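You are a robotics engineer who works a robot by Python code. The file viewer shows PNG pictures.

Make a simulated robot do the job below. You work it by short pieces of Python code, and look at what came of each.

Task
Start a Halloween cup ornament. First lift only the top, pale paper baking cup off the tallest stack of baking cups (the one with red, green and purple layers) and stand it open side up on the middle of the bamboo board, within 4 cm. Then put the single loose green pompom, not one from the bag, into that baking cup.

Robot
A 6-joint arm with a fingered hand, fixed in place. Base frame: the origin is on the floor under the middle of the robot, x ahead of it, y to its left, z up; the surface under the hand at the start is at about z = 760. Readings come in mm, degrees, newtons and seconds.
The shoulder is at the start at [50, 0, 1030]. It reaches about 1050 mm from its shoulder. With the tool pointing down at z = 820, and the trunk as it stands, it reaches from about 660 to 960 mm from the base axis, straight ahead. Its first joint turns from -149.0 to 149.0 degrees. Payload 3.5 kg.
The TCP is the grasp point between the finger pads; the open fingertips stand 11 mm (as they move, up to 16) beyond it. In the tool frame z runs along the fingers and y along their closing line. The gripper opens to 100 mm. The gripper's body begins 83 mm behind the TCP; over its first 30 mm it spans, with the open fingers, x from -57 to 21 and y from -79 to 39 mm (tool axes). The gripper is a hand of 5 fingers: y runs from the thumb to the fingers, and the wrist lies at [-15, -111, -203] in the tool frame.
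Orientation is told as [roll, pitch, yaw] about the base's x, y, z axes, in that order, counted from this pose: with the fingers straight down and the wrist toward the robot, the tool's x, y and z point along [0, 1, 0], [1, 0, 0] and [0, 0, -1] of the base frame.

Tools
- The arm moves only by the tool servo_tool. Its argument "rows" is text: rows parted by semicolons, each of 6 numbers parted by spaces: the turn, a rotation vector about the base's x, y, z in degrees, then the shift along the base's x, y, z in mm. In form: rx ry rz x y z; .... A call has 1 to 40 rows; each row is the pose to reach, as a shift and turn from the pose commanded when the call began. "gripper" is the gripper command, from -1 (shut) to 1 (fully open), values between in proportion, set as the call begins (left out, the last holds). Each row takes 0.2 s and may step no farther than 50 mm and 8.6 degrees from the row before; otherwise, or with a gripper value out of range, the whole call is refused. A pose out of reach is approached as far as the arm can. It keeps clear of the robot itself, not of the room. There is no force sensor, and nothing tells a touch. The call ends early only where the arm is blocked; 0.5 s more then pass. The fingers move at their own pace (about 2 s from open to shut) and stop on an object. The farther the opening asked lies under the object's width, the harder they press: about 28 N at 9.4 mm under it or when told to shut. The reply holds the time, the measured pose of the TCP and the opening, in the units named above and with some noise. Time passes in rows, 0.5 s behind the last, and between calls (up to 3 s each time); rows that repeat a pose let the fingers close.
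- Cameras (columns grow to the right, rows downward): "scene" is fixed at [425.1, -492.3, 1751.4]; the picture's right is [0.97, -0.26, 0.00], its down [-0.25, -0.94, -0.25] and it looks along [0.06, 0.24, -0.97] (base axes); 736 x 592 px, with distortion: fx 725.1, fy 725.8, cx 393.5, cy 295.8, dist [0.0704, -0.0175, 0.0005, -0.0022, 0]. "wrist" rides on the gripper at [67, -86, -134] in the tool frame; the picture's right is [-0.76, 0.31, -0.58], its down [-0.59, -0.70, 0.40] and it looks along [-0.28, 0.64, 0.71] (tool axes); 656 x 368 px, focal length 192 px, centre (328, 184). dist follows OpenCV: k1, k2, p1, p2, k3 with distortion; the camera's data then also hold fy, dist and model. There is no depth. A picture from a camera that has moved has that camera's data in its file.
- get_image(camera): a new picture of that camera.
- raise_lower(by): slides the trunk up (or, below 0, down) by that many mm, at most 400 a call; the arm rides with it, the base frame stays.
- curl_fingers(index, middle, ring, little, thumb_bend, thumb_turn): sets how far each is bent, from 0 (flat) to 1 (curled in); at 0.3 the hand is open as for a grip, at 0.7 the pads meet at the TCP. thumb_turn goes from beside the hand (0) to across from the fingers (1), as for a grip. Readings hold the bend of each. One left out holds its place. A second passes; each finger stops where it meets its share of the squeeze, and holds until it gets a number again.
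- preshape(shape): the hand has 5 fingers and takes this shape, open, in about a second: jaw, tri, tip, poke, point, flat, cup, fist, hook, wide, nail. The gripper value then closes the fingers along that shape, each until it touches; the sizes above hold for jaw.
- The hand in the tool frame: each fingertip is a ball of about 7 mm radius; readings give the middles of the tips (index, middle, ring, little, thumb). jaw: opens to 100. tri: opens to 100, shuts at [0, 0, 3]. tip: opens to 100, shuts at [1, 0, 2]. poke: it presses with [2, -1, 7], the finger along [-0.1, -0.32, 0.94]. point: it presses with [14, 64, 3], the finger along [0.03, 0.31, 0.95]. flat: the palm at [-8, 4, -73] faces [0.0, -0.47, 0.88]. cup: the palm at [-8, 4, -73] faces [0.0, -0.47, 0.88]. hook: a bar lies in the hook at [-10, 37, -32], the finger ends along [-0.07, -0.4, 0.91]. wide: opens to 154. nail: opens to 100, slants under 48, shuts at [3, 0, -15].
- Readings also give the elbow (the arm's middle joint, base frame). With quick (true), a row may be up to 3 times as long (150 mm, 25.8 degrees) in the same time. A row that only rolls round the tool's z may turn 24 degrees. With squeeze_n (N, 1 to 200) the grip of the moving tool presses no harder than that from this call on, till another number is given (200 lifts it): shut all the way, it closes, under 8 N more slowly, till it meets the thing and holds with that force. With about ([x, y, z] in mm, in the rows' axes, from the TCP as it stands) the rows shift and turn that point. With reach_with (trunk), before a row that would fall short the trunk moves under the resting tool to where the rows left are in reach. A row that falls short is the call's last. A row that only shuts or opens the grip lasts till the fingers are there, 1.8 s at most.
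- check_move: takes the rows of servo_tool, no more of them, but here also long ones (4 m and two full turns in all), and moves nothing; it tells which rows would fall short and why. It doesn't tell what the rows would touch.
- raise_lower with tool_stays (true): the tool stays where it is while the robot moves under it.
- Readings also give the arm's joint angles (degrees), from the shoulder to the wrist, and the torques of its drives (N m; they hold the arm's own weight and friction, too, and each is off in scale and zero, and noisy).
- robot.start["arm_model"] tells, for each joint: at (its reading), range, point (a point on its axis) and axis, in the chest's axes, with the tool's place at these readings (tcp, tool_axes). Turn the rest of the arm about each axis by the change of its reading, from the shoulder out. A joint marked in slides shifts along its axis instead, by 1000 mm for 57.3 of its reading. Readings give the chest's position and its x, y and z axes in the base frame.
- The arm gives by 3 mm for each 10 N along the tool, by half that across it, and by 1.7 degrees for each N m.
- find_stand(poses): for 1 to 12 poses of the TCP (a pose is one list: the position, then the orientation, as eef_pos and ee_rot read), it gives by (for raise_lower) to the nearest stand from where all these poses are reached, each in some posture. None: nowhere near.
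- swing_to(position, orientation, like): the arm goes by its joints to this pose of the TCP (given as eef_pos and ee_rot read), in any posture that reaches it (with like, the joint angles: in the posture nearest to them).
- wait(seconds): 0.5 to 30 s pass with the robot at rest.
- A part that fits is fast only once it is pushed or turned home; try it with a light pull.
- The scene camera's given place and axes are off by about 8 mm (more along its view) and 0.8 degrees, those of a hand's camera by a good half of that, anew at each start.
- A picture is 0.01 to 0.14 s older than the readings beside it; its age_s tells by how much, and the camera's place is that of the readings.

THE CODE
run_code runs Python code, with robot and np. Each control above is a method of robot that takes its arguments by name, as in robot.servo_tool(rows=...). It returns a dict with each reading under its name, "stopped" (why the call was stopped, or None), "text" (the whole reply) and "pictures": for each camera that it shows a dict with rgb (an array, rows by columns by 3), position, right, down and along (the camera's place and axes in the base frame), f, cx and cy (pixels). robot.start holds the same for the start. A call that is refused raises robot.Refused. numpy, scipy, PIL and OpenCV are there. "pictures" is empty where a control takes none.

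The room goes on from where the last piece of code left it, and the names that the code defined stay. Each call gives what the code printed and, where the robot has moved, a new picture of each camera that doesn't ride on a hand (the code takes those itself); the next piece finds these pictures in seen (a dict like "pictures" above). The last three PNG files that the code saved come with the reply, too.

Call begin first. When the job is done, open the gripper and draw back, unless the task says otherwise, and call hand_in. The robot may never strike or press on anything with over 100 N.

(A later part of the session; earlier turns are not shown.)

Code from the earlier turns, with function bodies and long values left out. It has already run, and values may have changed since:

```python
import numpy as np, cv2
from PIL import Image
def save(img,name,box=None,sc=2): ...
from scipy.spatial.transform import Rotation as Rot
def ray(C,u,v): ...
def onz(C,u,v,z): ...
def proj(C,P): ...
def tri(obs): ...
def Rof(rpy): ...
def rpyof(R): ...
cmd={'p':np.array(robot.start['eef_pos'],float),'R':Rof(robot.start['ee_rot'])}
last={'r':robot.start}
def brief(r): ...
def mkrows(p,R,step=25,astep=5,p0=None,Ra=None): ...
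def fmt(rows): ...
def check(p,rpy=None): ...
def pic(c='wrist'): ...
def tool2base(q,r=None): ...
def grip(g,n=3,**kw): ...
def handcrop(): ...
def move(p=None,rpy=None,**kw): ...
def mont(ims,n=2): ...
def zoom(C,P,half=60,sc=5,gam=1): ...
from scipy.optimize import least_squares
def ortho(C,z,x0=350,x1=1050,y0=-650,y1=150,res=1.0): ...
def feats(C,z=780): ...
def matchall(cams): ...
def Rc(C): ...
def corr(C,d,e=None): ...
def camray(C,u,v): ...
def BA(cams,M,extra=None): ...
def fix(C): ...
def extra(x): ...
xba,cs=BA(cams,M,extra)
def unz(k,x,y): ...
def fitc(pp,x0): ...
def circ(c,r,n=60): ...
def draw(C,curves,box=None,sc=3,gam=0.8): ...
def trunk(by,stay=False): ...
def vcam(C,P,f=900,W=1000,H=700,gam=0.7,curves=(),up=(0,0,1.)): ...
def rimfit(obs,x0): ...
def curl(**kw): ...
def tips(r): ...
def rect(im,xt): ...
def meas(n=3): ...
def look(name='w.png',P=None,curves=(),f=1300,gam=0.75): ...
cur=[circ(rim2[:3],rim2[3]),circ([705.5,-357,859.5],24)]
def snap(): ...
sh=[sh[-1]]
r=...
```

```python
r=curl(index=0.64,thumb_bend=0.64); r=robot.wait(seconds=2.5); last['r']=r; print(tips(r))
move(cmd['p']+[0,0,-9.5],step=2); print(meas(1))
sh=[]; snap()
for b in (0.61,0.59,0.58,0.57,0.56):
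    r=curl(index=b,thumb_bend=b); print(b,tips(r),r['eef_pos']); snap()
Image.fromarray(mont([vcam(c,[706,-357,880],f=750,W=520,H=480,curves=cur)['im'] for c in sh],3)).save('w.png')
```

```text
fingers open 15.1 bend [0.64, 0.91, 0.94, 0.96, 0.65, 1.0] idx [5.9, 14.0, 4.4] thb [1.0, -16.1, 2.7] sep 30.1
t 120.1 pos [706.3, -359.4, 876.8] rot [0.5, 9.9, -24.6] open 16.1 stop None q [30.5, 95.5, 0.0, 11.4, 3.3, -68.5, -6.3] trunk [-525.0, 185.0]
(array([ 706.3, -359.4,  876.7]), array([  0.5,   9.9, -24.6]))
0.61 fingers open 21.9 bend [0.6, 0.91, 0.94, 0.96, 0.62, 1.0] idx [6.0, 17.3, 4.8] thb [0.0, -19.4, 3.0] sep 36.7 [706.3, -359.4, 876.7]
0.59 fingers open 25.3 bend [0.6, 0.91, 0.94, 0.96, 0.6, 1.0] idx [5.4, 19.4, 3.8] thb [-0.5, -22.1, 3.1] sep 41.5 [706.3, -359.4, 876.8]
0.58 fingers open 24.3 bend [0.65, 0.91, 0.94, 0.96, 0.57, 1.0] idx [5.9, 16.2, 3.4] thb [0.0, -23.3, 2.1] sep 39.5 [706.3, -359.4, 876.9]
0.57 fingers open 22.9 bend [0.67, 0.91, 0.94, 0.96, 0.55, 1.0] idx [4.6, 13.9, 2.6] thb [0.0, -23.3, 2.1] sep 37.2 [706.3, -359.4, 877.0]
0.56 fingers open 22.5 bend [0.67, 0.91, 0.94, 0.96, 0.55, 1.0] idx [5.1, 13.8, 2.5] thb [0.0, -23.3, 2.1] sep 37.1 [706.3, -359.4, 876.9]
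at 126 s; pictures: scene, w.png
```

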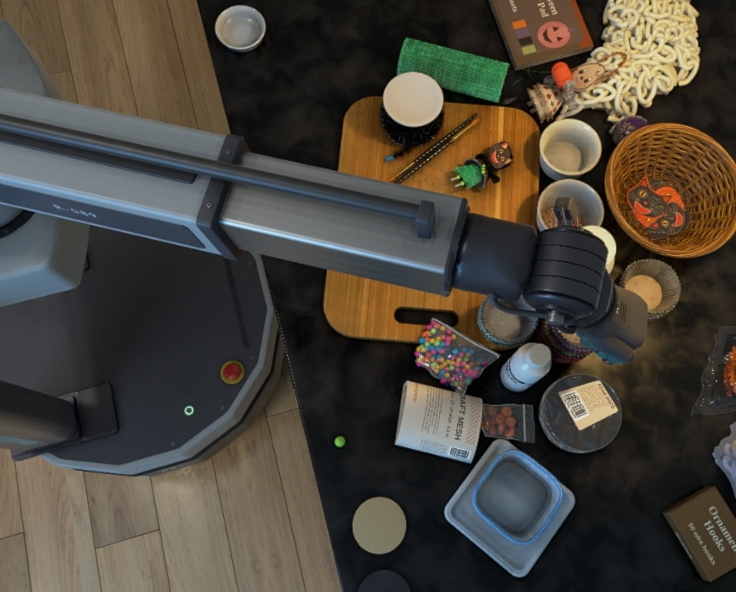

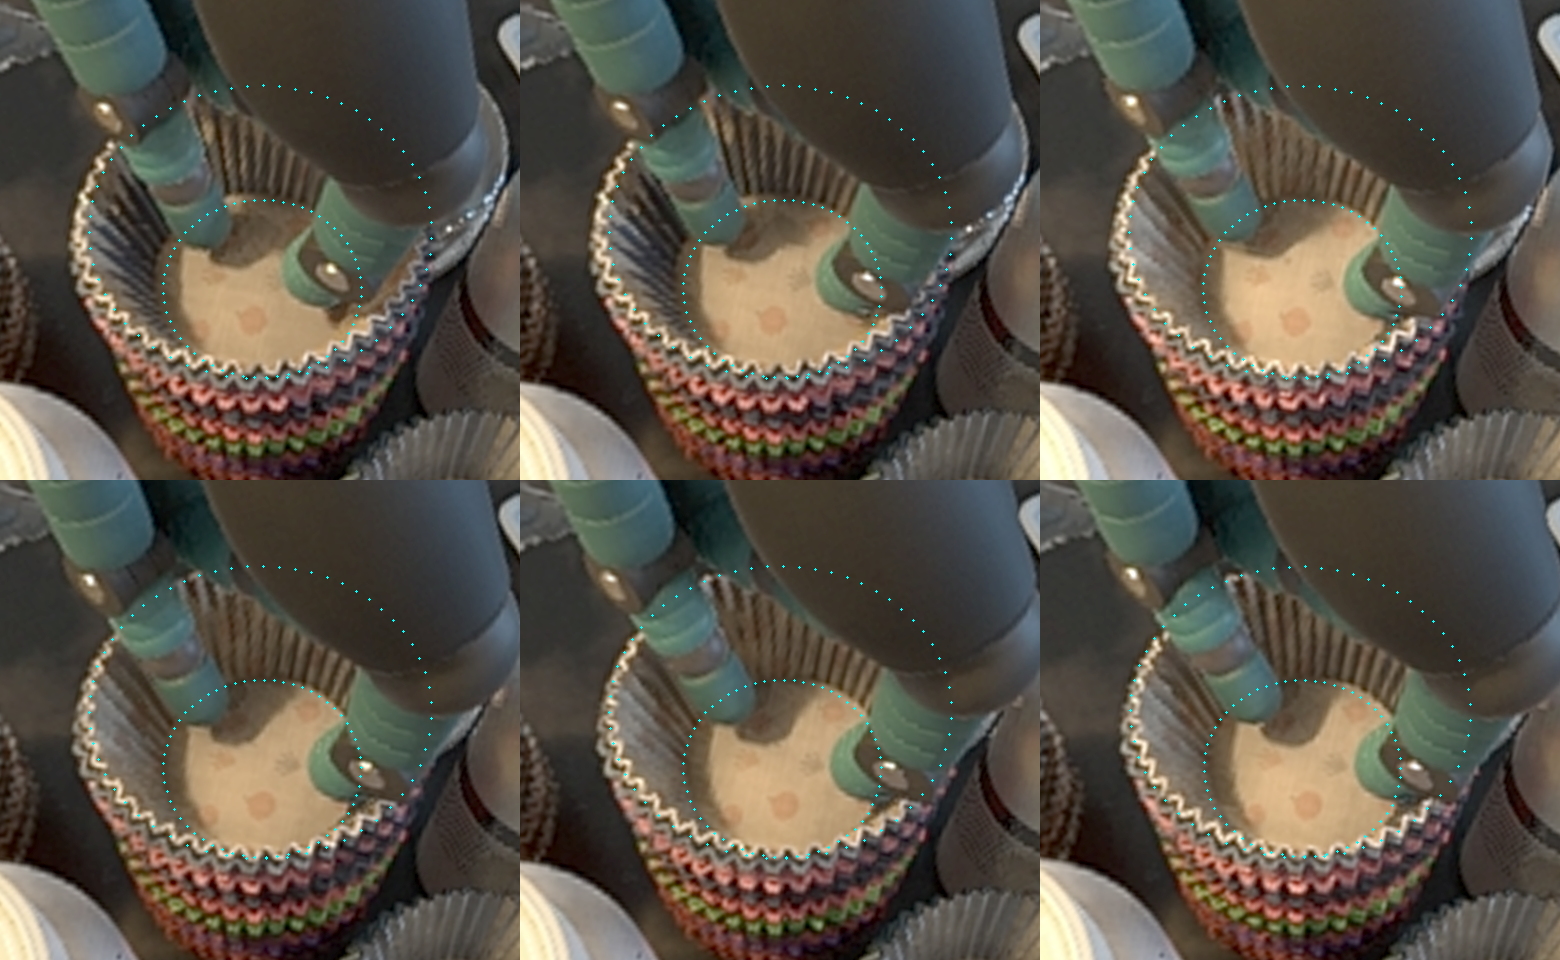

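```python
sh=[sh[-1]]
for dz in (4,6):
    r=move(cmd['p']+[0,0,dz],step=1.5); print(tips(r)); snap()
Image.fromarray(mont([vcam(c,[706,-357,880],f=750,W=520,H=600,curves=cur)['im'] for c in sh],3)).save('w.png')
```

```text
t 127.4 pos [706.1, -359.3, 880.1] rot [0.5, 9.9, -24.6] open 24.2 stop None q [30.5, 95.8, 0.0, 11.4, 3.2, -68.8, -6.3] trunk [-525.0, 185.0]
fingers open 24.2 bend [0.67, 0.91, 0.94, 0.96, 0.57, 1.0] idx [5.6, 14.6, 2.2] thb [0.4, -24.2, 1.8] sep 38.8
t 129.0 pos [706.2, -357.8, 887.3] rot [0.5, 9.9, -24.6] open 30.4 stop None q [30.5, 96.3, 0.0, 11.4, 3.2, -69.3, -6.2] trunk [-525.0, 185.0]
fingers open 30.4 bend [0.62, 0.91, 0.94, 0.96, 0.57, 1.0] idx [5.0, 20.5, 2.9] thb [0.0, -24.8, 2.8] sep 45.3
at 129 s; pictures: scene, w.png
```

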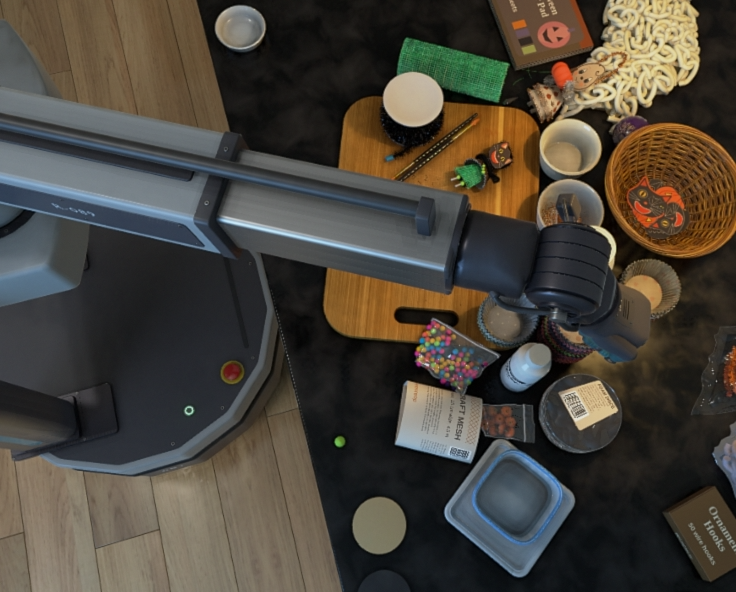

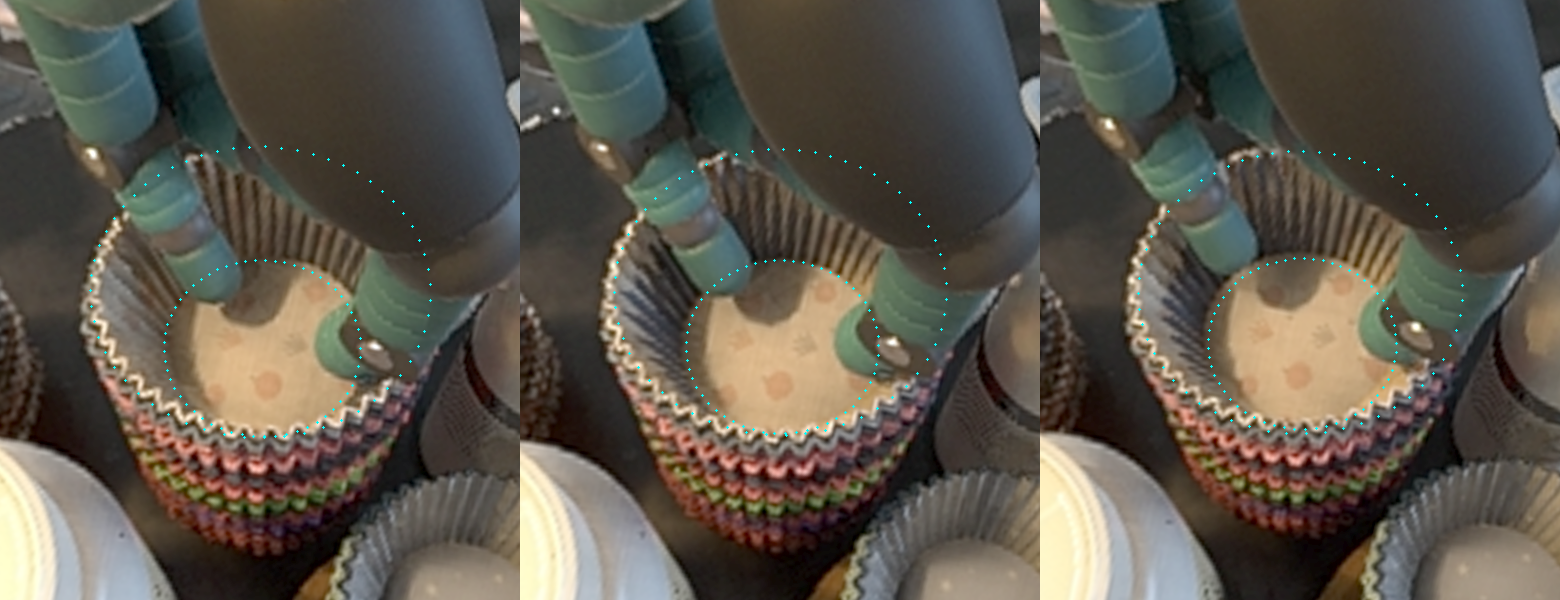

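```python
r=curl(index=0.62,thumb_bend=0.62); r=robot.wait(seconds=2); last['r']=r; print(tips(r))
move(cmd['p']+[0,0,25],step=5)
move([706,-357,945],[0,0,-25])
last['r']=robot.preshape(shape='tip'); print(tips(last['r']))
r=grip(0.72,n=3,squeeze_n=10); print(tips(r))
move([706,-357,912],step=8); print(meas(2))
r=last['r']; print(tips(r)); tp=tool2base([r['fingertips'][0],r['fingertips'][4]]); print(tp,tp.mean(0))
C,D=look(P=[706,-357,890],curves=cur+[tp],f=1100)
```

```text
fingers open 16.5 bend [0.68, 0.91, 0.94, 0.96, 0.62, 1.0] idx [5.8, 12.5, 3.4] thb [0.1, -17.7, 2.4] sep 30.2
t 133.5 pos [706.8, -359.7, 911.3] rot [0.5, 9.9, -24.6] open 16.5 stop None q [30.5, 98.4, 0.0, 11.6, 3.2, -71.3, -6.1] trunk [-525.0, 185.0]
t 134.5 pos [707.2, -355.6, 943.7] rot [0.4, -0.2, -24.6] open 16.5 stop None q [30.5, 100.2, 0.0, 9.6, 4.3, -63.4, -6.5] trunk [-525.0, 185.0]
tip open 69.6 bend [0.42, 0.91, 0.94, 0.96, 0.42, 1.0] idx [-0.5, 42.1, 2.8] thb [-0.2, -41.3, 3.0] sep 83.4
tip open 86.5 bend [0.36, 0.91, 0.94, 0.96, 0.35, 0.98] idx [0.2, 48.6, 1.4] thb [0.0, -50.4, 3.1] sep 99.0
t 137.6 pos [706.8, -355.9, 911.5] rot [0.4, -0.2, -24.6] open 86.5 stop None q [30.6, 97.4, 0.0, 9.3, 4.4, -60.5, -6.8] trunk [-525.0, 185.0]
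(array([ 706.8, -355.9,  911.5]), array([  0.3,  -0.1, -24.6]))
tip open 86.5 bend [0.36, 0.91, 0.94, 0.96, 0.35, 0.98] idx [0.2, 48.6, 1.4] thb [0.0, -50.4, 3.1] sep 99.0
[[ 751.1 -375.9  910.2]
 [ 661.  -334.9  908.3]] [ 706.  -355.4  909.2]
at 139 s; pictures: scene, w.png
```

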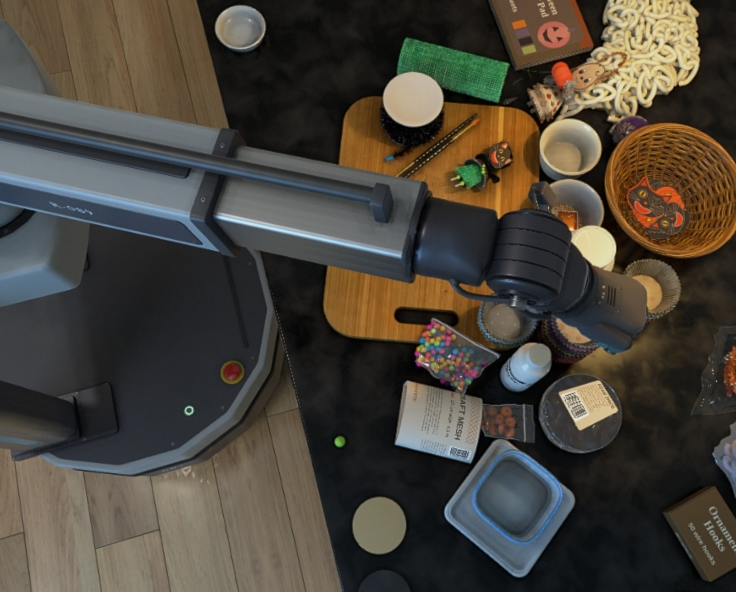

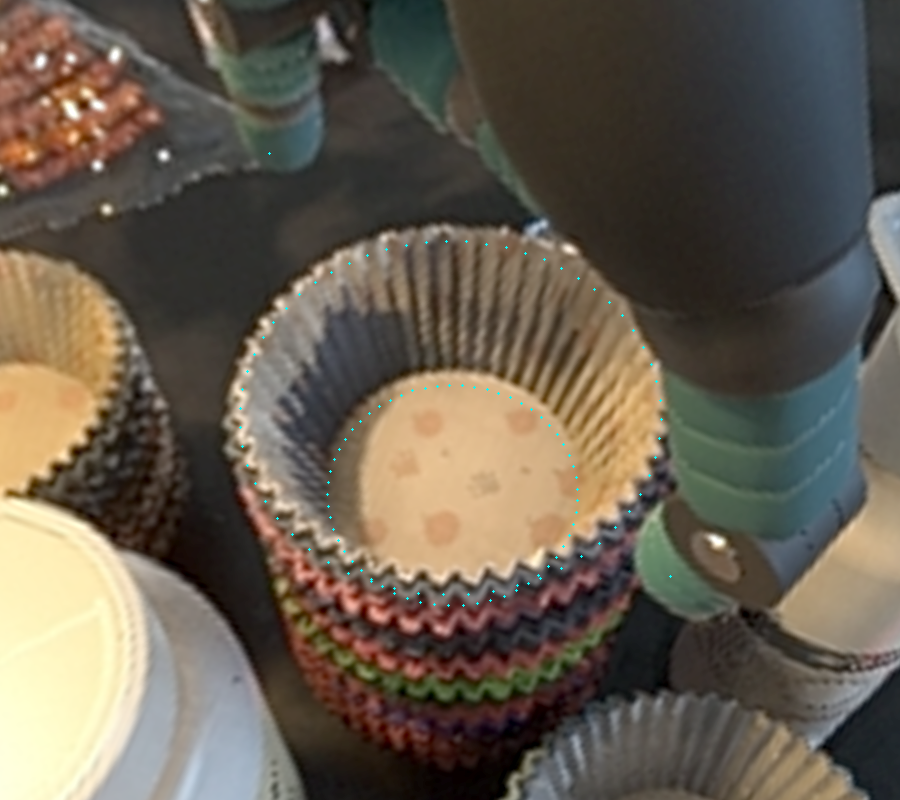

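```python
FE=[feats(c) for c in cs]
def localize(C,excl=(706,-357,50)):
    uv,de=feats(C); bf=cv2.BFMatcher(); tr={}
    for i,(u2,d2) in enumerate(FE):
        for m,n in bf.knnMatch(de,d2,k=2):
            if m.distance<0.75*n.distance: tr.setdefault(m.queryIdx,[]).append((cs[i],*u2[m.trainIdx]))
    X=[];U=[]
    for k,o in tr.items():
        if len(o)>=2 and max(np.linalg.norm(a[0]['position']-b[0]['position']) for a in o for b in o)>80:
            P,e=tri(o)
            if max(e)<1.5 and np.linalg.norm(proj(C,P)[0]-uv[k])<8 and np.linalg.norm(P[:2]-excl[:2])>excl[2]: X.append(P);U.append(uv[k])
    X=np.array(X);U=np.array(U)
    def res(e): 
        r=(proj(corr(C,np.zeros(6),e),X)-U).ravel()/0.7
        return np.r_[np.sign(r)*np.sqrt(np.log1p(r*r)),e[:3]/0.2,e[3:]/2]
    o=least_squares(res,np.zeros(6)); print('n',len(X),'corr',np.round(o.x,2).tolist(),'med',np.median(abs(o.fun[:-6])))
    return corr(C,np.zeros(6),o.x)
C2=localize(C)
pts=[(228,430),(250,345),(330,265),(450,228),(540,240),(640,320),(655,485),(560,555),(450,583),(350,560),(270,505)]
Q=np.array([onz(D,*p,890) for p in pts])
o=least_squares(lambda x:np.linalg.norm(Q[:,:2]-x[:2],axis=1)-x[2],[706,-357,35]); print(o.x)
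Image.fromarray(vcam(C2,[706,-357,890],f=1100,W=900,H=800,curves=cur)['im']).save('w.png')
```

```text
n 111 corr [0.15, -0.08, 0.1, -0.36, 1.4, -1.59] med 0.3484851498301223
[ 706.9 -359.5   36.5]
at 139 s; pictures: w.png
```

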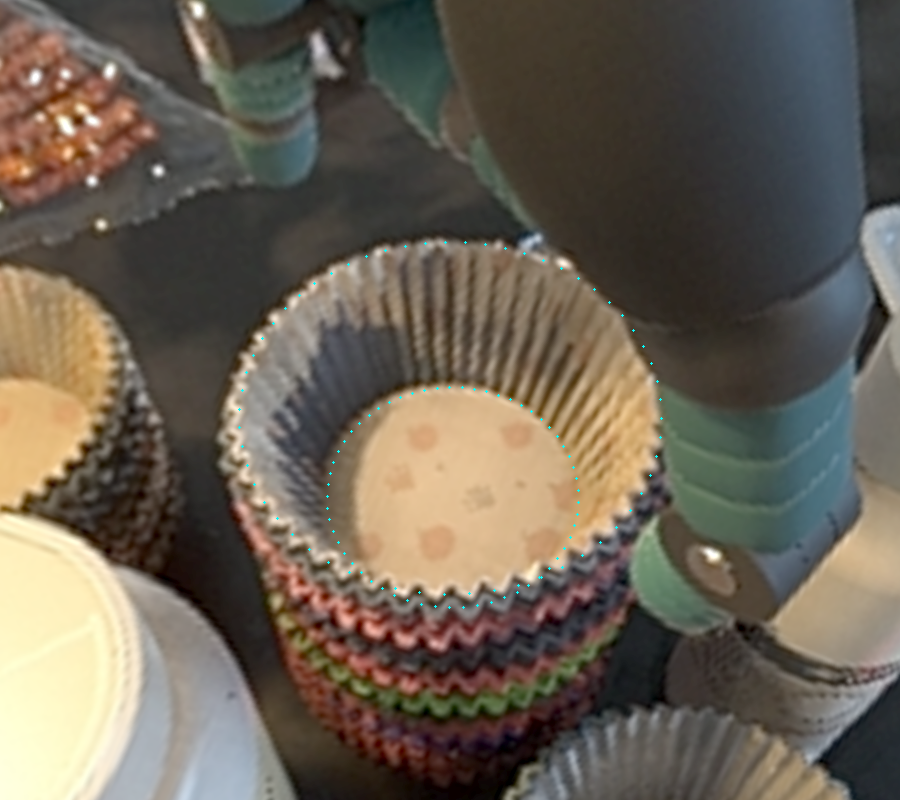

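```python
def maptcp():
    C=fix(pic()); L=localize(C); r=robot.wait(seconds=0.5); last['r']=r
    T=Rc(L)@Rc(C).T; f=lambda q:(tool2base(q,r)-C['position'])@T.T+L['position']
    tp=f([r['fingertips'][0],r['fingertips'][4]]); print('map tcp',f([0,0,0])[0],'read',r['eef_pos'],'cmd',cmd['p'],'tips',tp[0],tp[1]); return L,tp
move([706.6,-359,897],step=3)
r=grip(0.6,n=3); print(tips(r))
L,tp=maptcp()
Image.fromarray(vcam(L,[706,-357,890],f=1100,W=900,H=800,curves=cur+[tp])['im']).save('w.png')
```

```text
t 140.1 pos [708.4, -356.7, 896.8] rot [0.4, -0.1, -24.6] open 86.5 stop None q [30.6, 96.1, 0.0, 9.3, 4.5, -59.2, -7.0] trunk [-525.0, 185.0]
tip open 80.4 bend [0.38, 0.91, 0.93, 0.96, 0.37, 0.99] idx [0.8, 45.7, 2.1] thb [0.2, -48.3, 3.3] sep 94.0
n 98 corr [-0.01, -0.08, 0.0, 0.49, -0.0, -1.0] med 0.3163674669263091
map tcp [ 709.4 -357.   895.7] read [708.7, -357.0, 896.6] cmd [ 706.6 -359.   897. ] tips [ 751.3 -375.3  893.7] [ 665.6 -336.7  892.2]
at 142 s; pictures: scene, w.png
```

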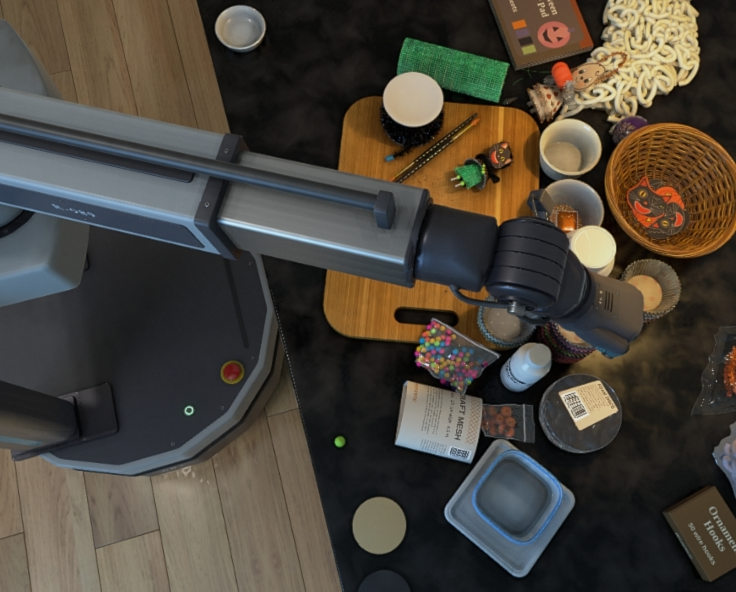

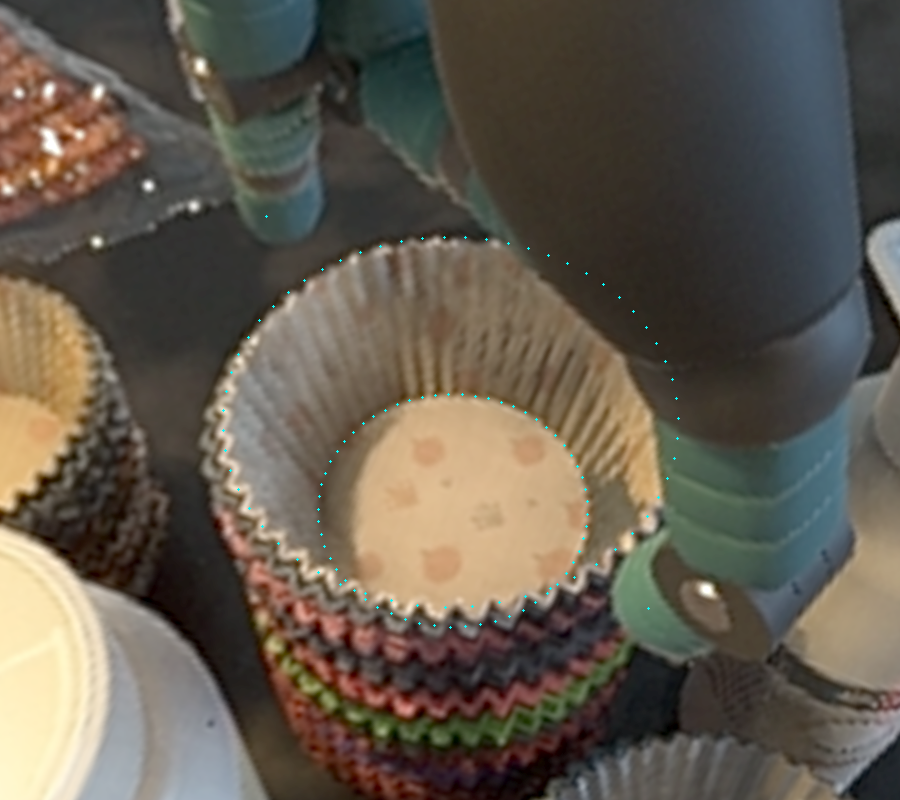

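```python
move(cmd['p']+[-1.8,-1.5,-1.5],step=1.5); L,tp=maptcp(); sh=[L]
r=grip(0.28,n=10,squeeze_n=2); print(tips(r))
r=robot.wait(seconds=1.5); last['r']=r; print(tips(r))
L,tp=maptcp(); sh.append(L)
Image.fromarray(mont([vcam(c,[706,-357,885],f=1100,W=800,H=700,curves=cur)['im'] for c in sh],2)).save('w.png')
```

```text
t 143.0 pos [703.9, -359.0, 895.4] rot [0.3, -0.2, -24.6] open 80.4 stop None q [30.9, 95.9, 0.0, 9.2, 4.7, -59.1, -7.3] trunk [-525.0, 185.0]
n 88 corr [-0.05, -0.01, 0.01, 0.6, 0.36, -0.81] med 0.2753893338997575
map tcp [ 704.6 -358.7  894.7] read [704.0, -358.9, 895.4] cmd [ 704.8 -360.5  895.5] tips [ 746.5 -376.9  892.7] [ 660.8 -338.4  891.3]
tip open 64.6 bend [0.44, 0.92, 0.94, 0.96, 0.43, 1.0] idx [-0.4, 39.2, 2.1] thb [0.2, -39.9, 3.1] sep 79.1
tip open 65.2 bend [0.44, 0.91, 0.94, 0.96, 0.43, 1.0] idx [-0.4, 39.2, 2.1] thb [0.6, -39.7, 4.6] sep 78.9
n 98 corr [-0.04, -0.03, -0.0, 0.53, 0.41, -1.0] med 0.3136669108870844
map tcp [ 704.6 -358.6  894.5] read [704.0, -358.9, 895.4] cmd [ 704.8 -360.5  895.5] tips [ 740.1 -375.3  892.5] [ 668.5 -342.   891.5]
at 149 s; pictures: scene, w.png
```

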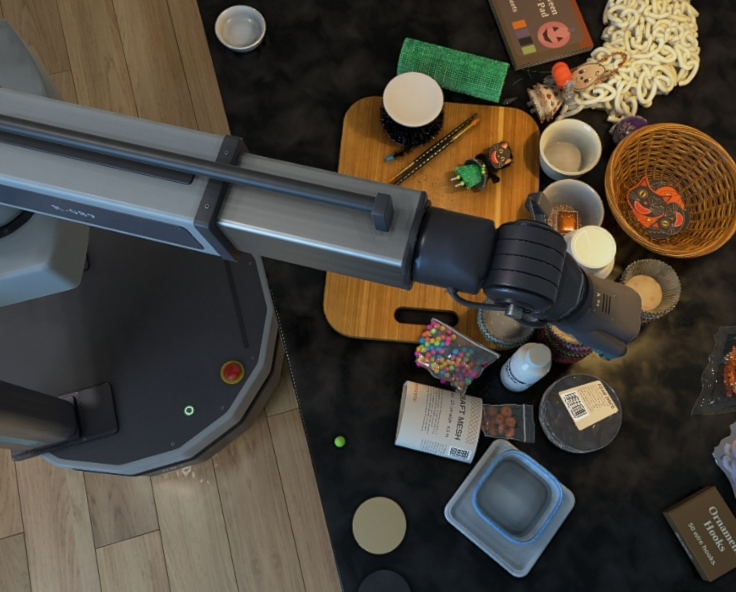

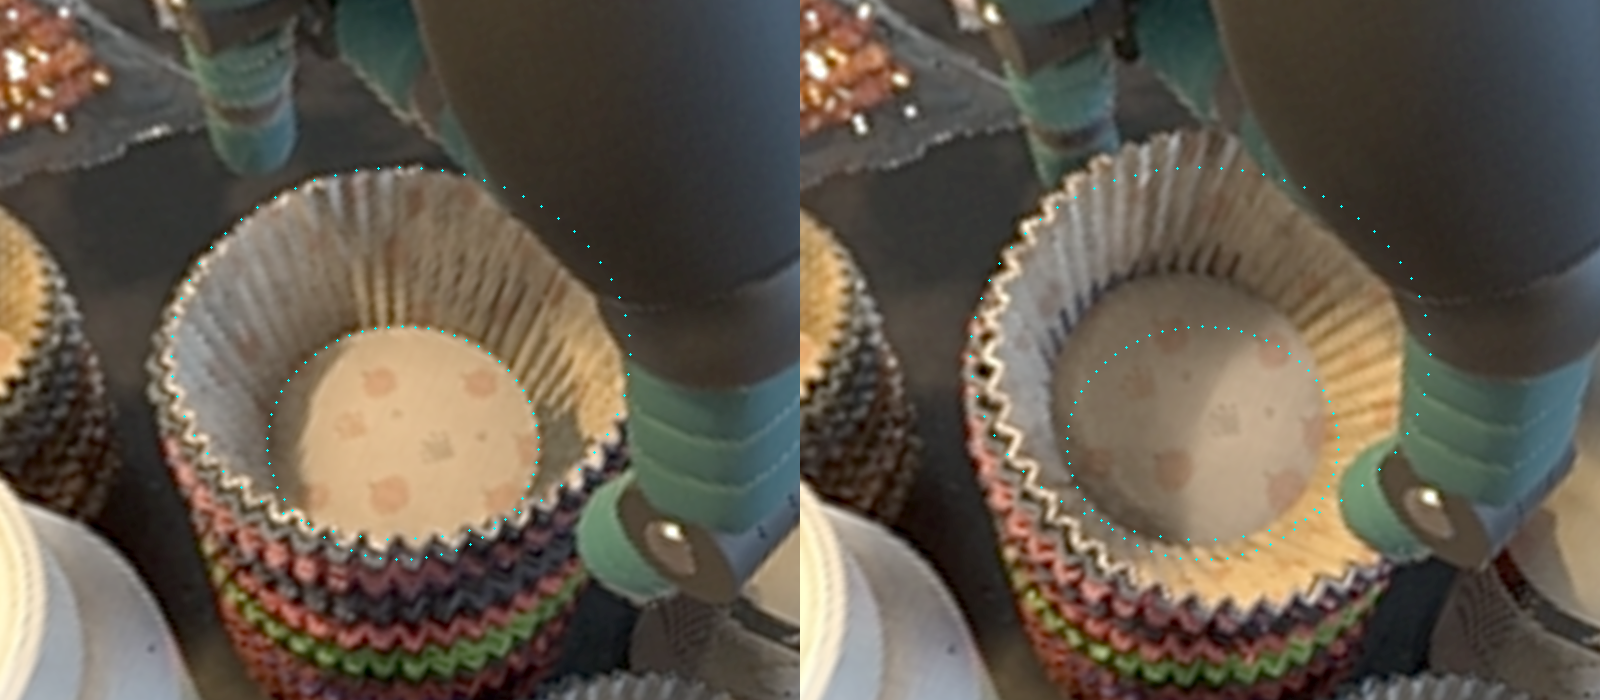

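```python
def cupcurves(x,H=30.5,r1=35.6,r0=24.0,n=240):
    R=Rot.from_rotvec(np.radians([x[3],x[4],0])).as_matrix()
    return [circ([0,0,0],r1,n)@R.T+x[:3],circ([0,0,-H],r0,n)@R.T+x[:3]]
def cupfit(D,rp,fp,x0):
    def res(x):
        out=[]
        for cu,L in zip(cupcurves(x,n=720),(rp,fp)):
            uv=proj(D,cu)
            for p in L:
                i=min(np.argmin(np.linalg.norm(uv-p,axis=1)),len(uv)-2); t=uv[i+1]-uv[i]; t/=np.linalg.norm(t); d=np.array(p)-uv[i]; out.append(d[0]*t[1]-d[1]*t[0])
        return out
    o=least_squares(res,np.array(x0,float),loss='soft_l1',f_scale=3); print('cup',o.x,'rms px',np.sqrt(np.mean(o.fun**2))); return o.x
D=vcam(sh[1],[706,-357,885],f=1100,W=800,H=700)
rp=[(x-800,y) for x,y in [(1105,160),(1040,215),(995,300),(992,380),(1020,470),(1080,545),(1160,595),(1250,608),(1330,580),(1190,132),(1240,140)]]
fp=[(x-800,y) for x,y in [(1055,400),(1090,305),(1190,272),(1290,320),(1323,410),(1290,510),(1190,545),(1100,500)]]
xc=cupfit(D,rp,fp,[706,-357,892,0,0])
cu=cupcurves(xc,n=60); print('rim z range',cu[0][:,2].min(),cu[0][:,2].max(),cu[0][np.argmax(cu[0][:,2])])
for t in tp:
    i=np.argmin(np.linalg.norm(cu[0]-t,axis=1)); print(t,cu[0][i],np.linalg.norm(cu[0][i]-t))
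Image.fromarray(vcam(sh[1],[706,-357,885],f=1400,W=1100,H=1000,curves=cu+[tp])['im']).save('w.png')
save(seen['scene']['rgb'],'s.png',(500,270,680,390),6)
```

```text
cup [ 697.1 -352.   895.4  -10.9  -20.5] rms px 2.954995294479737
rim z range 881.3502348059035 909.4321048626584 [ 725.2 -368.7  909.4]
[ 740.1 -375.3  892.5] [ 725.2 -368.7  909.4] 23.4863645354371
[ 668.5 -342.   891.5] [ 666.4 -340.4  881.4] 10.384954764696749
at 149 s; pictures: w.png, s.png
```

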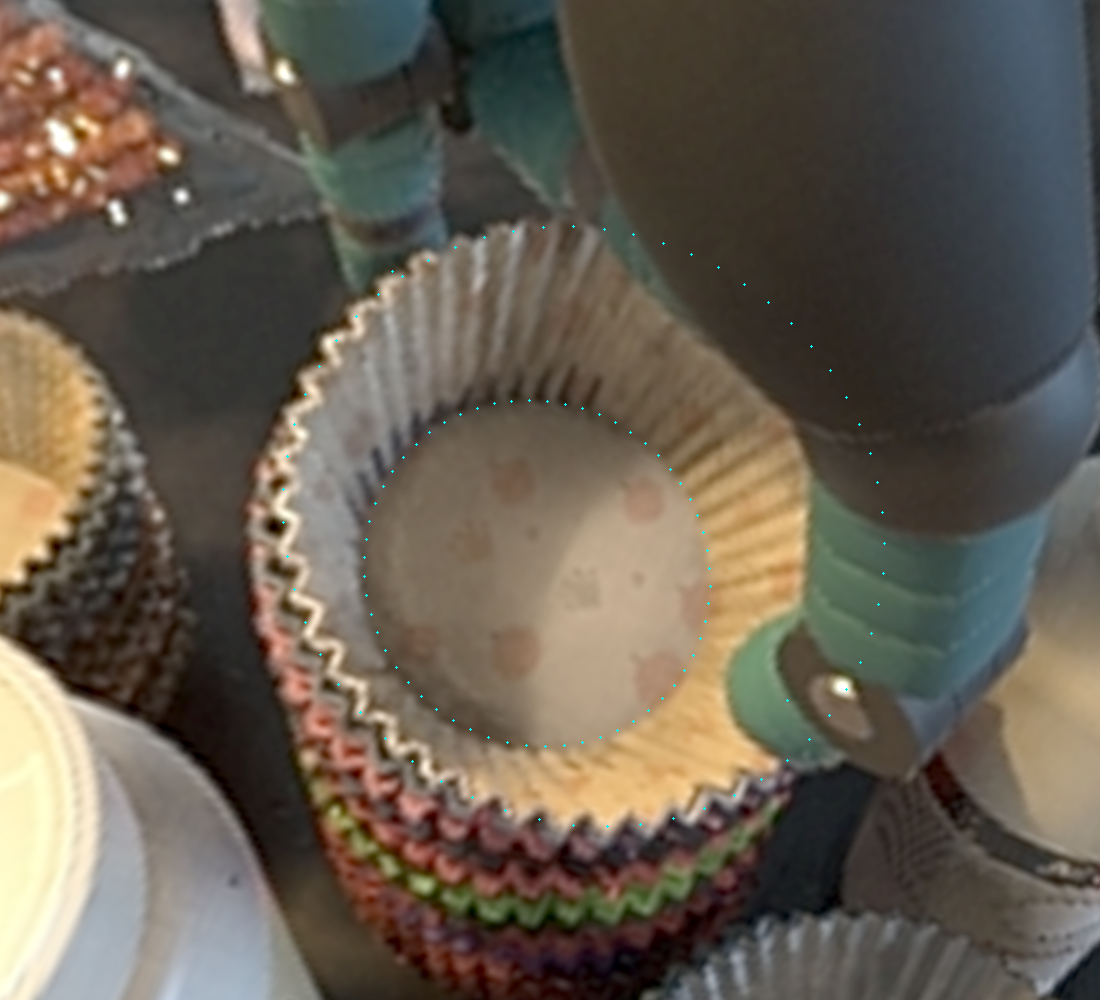

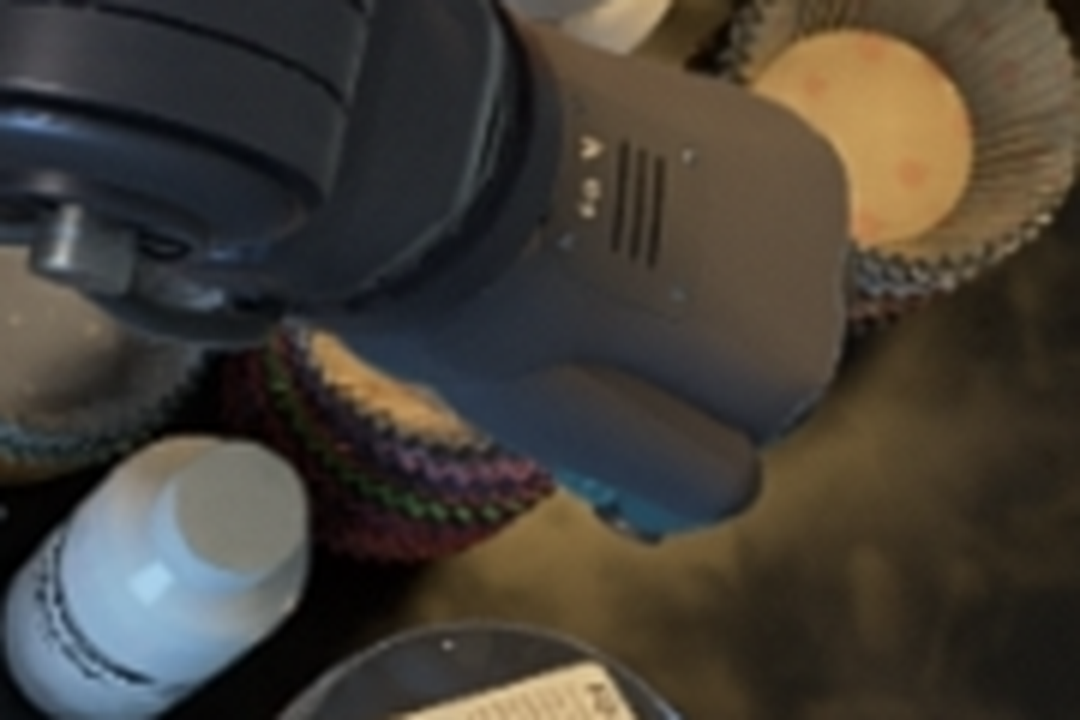

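```python
sh=[sh[-1]]
for g in (0.38,0.48,0.62):
    r=grip(g,n=2); print(tips(r)); L,tp=maptcp(); sh.append(L)
Image.fromarray(mont([vcam(c,[706,-357,885],f=1000,W=750,H=620,curves=cur)['im'] for c in sh],2)).save('w.png')
```

```text
tip open 68.9 bend [0.43, 0.91, 0.94, 0.96, 0.42, 1.0] idx [0.2, 41.3, 2.8] thb [0.3, -42.0, 2.9] sep 83.3
n 93 corr [-0.06, -0.09, -0.01, 0.19, 0.49, -1.13] med 0.32020060781707904
map tcp [ 704.4 -358.6  894.4] read [704.0, -358.9, 895.4] cmd [ 704.8 -360.5  895.5] tips [ 742.  -375.6  891.8] [ 666.3 -340.8  891.4]
tip open 74.6 bend [0.4, 0.91, 0.94, 0.96, 0.4, 1.0] idx [-0.2, 43.5, 3.1] thb [-0.1, -44.8, 3.2] sep 88.3
n 96 corr [-0.02, -0.1, -0.02, 0.17, 0.36, -1.31] med 0.3205776882821312
map tcp [ 704.4 -358.6  894.2] read [704.0, -358.9, 895.4] cmd [ 704.8 -360.5  895.5] tips [ 743.9 -376.9  891.2] [ 663.6 -340.   890.8]
tip open 80.6 bend [0.38, 0.91, 0.94, 0.96, 0.37, 0.99] idx [0.3, 46.9, 1.3] thb [-0.2, -48.0, 2.6] sep 94.9
n 92 corr [-0.06, -0.07, -0.0, 0.29, 0.48, -1.07] med 0.342591043927061
map tcp [ 704.5 -358.6  894.5] read [704.0, -358.9, 895.4] cmd [ 704.8 -360.5  895.5] tips [ 747.2 -377.8  893.4] [ 660.7 -338.8  891.7]
at 160 s; pictures: scene, w.png
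```

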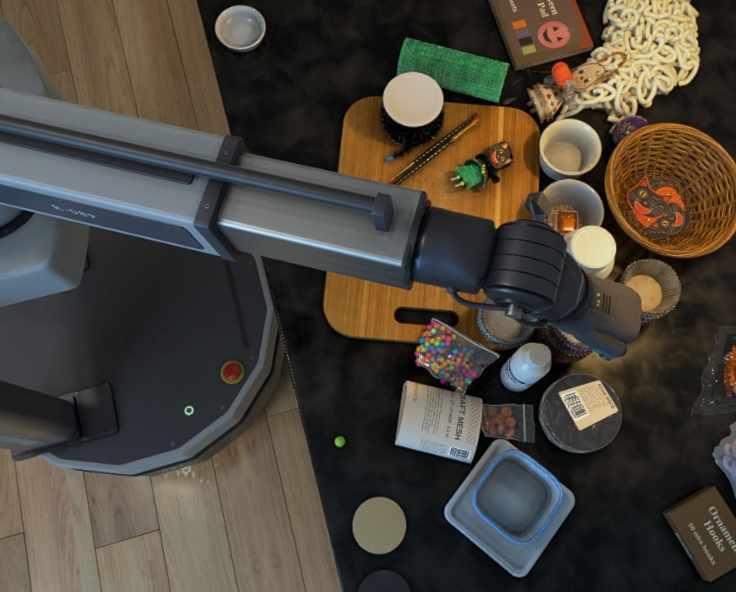

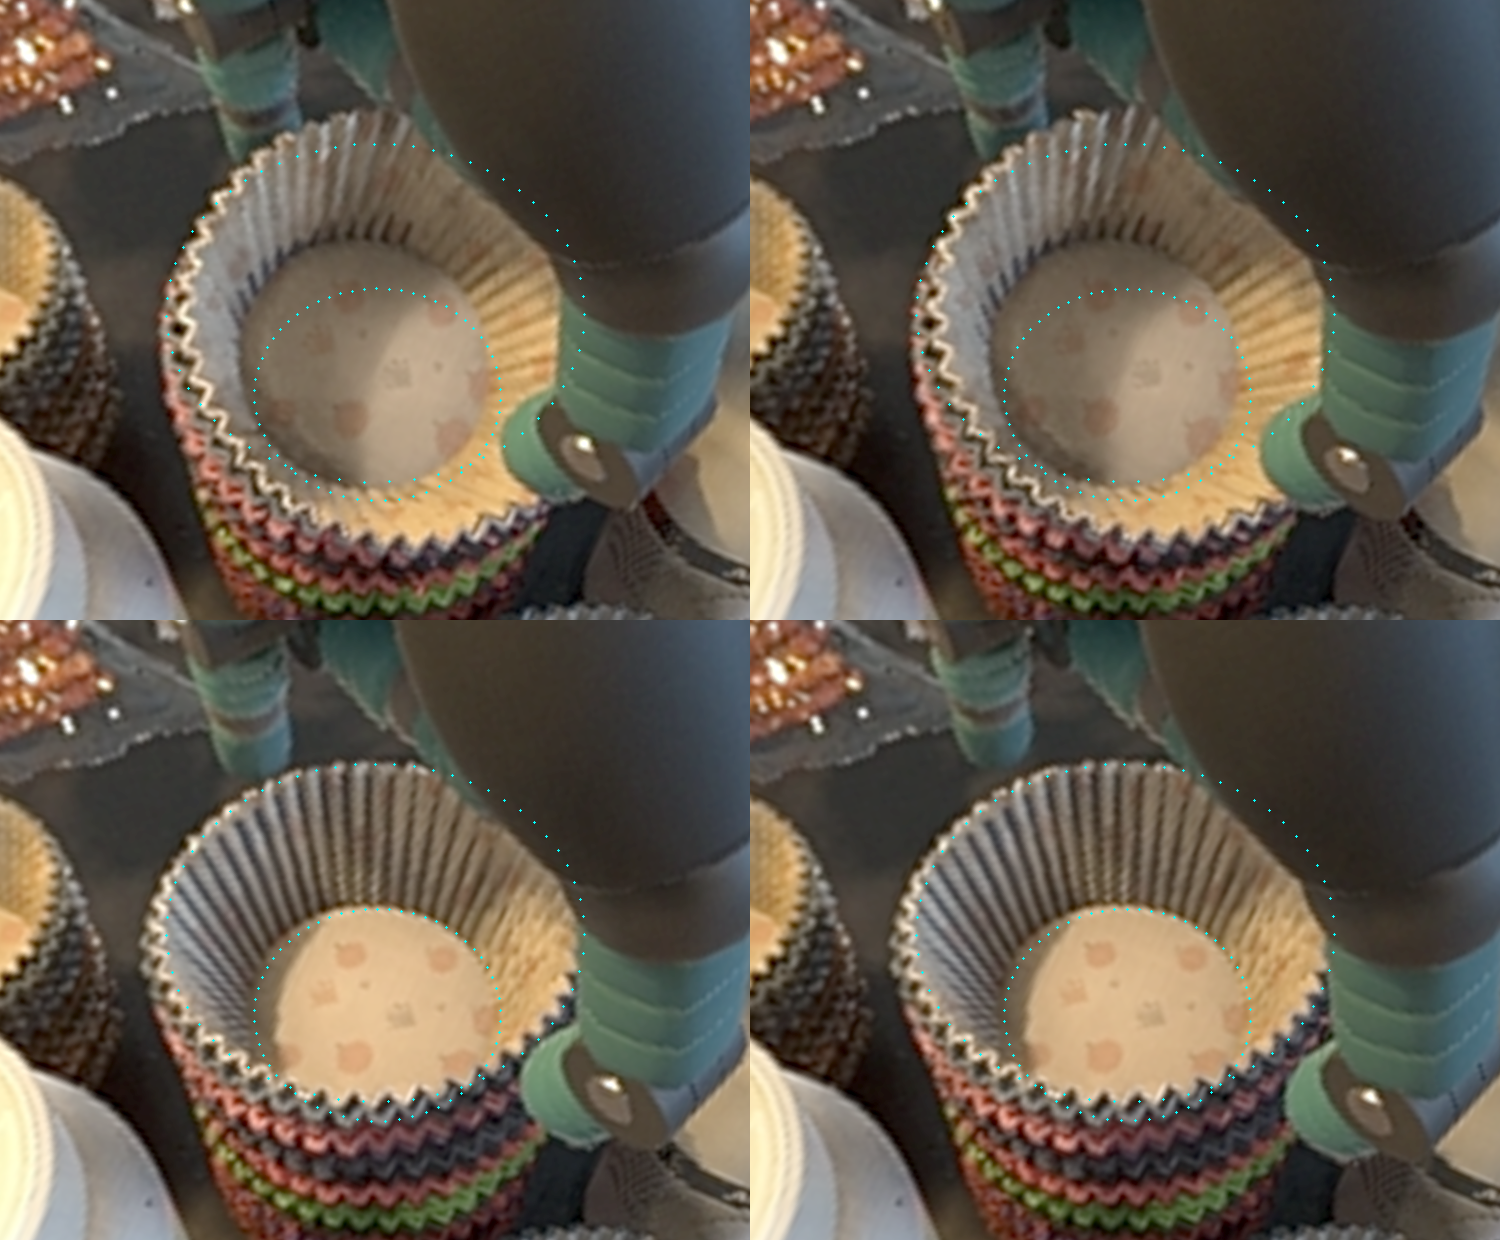

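```python
move(cmd['p']+[1.5,0,-4.5],step=1.5); L,tp=maptcp(); sh=[L]
for g in (0.48,0.40,0.32):
    r=grip(g,n=4); print(g,tips(r)); sh.append(fix(pic()))
Image.fromarray(mont([vcam(c,[706,-357,885],f=1000,W=750,H=620,curves=cur)['im'] for c in sh],2)).save('w.png')
```

```text
t 160.6 pos [705.1, -360.5, 890.4] rot [0.3, -0.1, -24.6] open 80.6 stop None q [30.8, 95.5, 0.0, 9.3, 4.7, -58.7, -7.2] trunk [-525.0, 185.0]
n 104 corr [0.15, -0.03, -0.02, 0.66, 0.62, -0.59] med 0.30815976317743515
map tcp [ 705.7 -359.6  889.6] read [705.0, -360.5, 890.4] cmd [ 706.3 -360.5  891. ] tips [ 748.5 -378.8  888.4] [ 662.  -339.7  886.9]
0.48 tip open 63.7 bend [0.42, 0.91, 0.94, 0.96, 0.4, 0.99] idx [-0.1, 43.7, 3.1] thb [-0.3, -44.5, 2.8] sep 88.2
0.4 tip open 71.2 bend [0.42, 0.91, 0.94, 0.96, 0.41, 1.0] idx [0.0, 42.4, 2.4] thb [0.7, -43.2, 3.4] sep 85.6
0.32 tip open 59.9 bend [0.47, 0.93, 0.95, 0.97, 0.42, 1.0] idx [-0.5, 35.8, 2.5] thb [0.4, -44.3, 3.5] sep 80.1
at 165 s; pictures: scene, w.png
```

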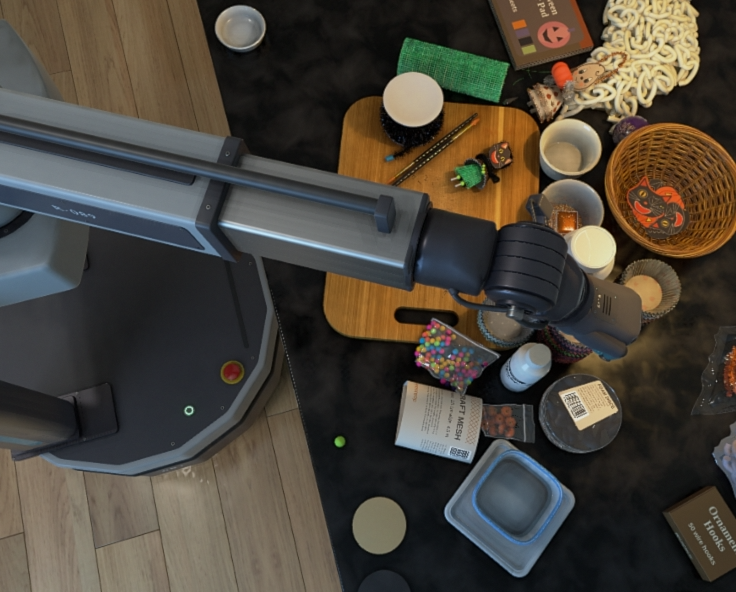

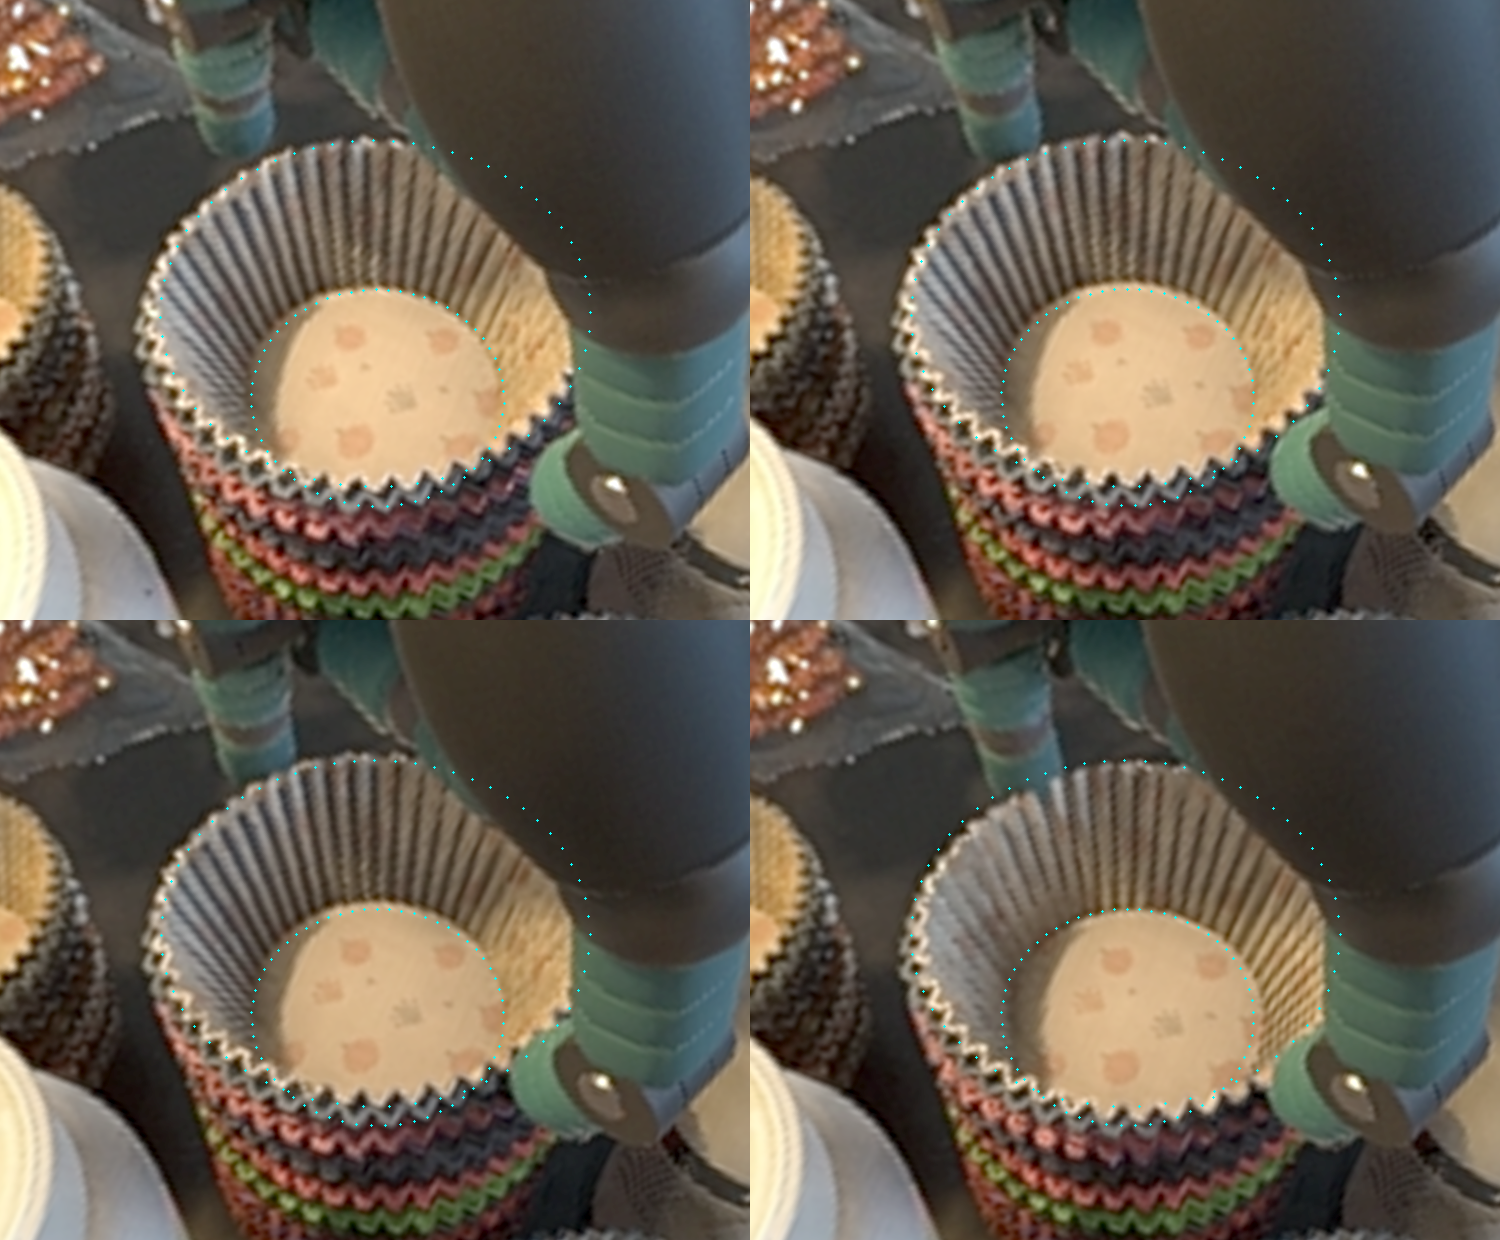

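```python
r=robot.wait(seconds=1); last['r']=r; print(tips(r)); sh=[fix(pic())]
for dz in (3,4,6):
    r=move(cmd['p']+[0,0,dz],step=1.5); print(tips(r)); sh.append(fix(pic()))
Image.fromarray(mont([vcam(c,[706,-357,878],f=850,W=750,H=620,curves=cur)['im'] for c in sh],2)).save('w.png')
```

```text
tip open 59.5 bend [0.47, 0.92, 0.95, 0.97, 0.41, 1.0] idx [-0.5, 35.8, 2.5] thb [0.4, -44.3, 3.5] sep 80.1
t 166.7 pos [706.4, -358.9, 893.4] rot [0.3, -0.1, -24.6] open 59.5 stop None q [30.7, 95.8, 0.0, 9.3, 4.6, -58.9, -7.1] trunk [-525.0, 185.0]
tip open 59.5 bend [0.47, 0.92, 0.95, 0.97, 0.41, 1.0] idx [-0.5, 35.8, 2.5] thb [0.4, -44.3, 3.5] sep 80.1
t 167.5 pos [706.6, -359.3, 897.1] rot [0.3, -0.1, -24.6] open 59.5 stop None q [30.8, 96.1, 0.0, 9.4, 4.6, -59.3, -7.1] trunk [-525.0, 185.0]
tip open 59.5 bend [0.47, 0.92, 0.95, 0.97, 0.41, 1.0] idx [-0.5, 35.8, 2.5] thb [0.4, -44.3, 3.5] sep 80.1
t 168.6 pos [705.8, -358.7, 904.0] rot [0.3, -0.1, -24.6] open 59.5 stop None q [30.8, 96.7, 0.0, 9.4, 4.6, -59.9, -7.1] trunk [-525.0, 185.0]
tip open 59.5 bend [0.47, 0.92, 0.95, 0.97, 0.41, 1.0] idx [-0.5, 35.8, 2.5] thb [0.4, -44.3, 3.5] sep 80.1
at 169 s; pictures: scene, w.png
```

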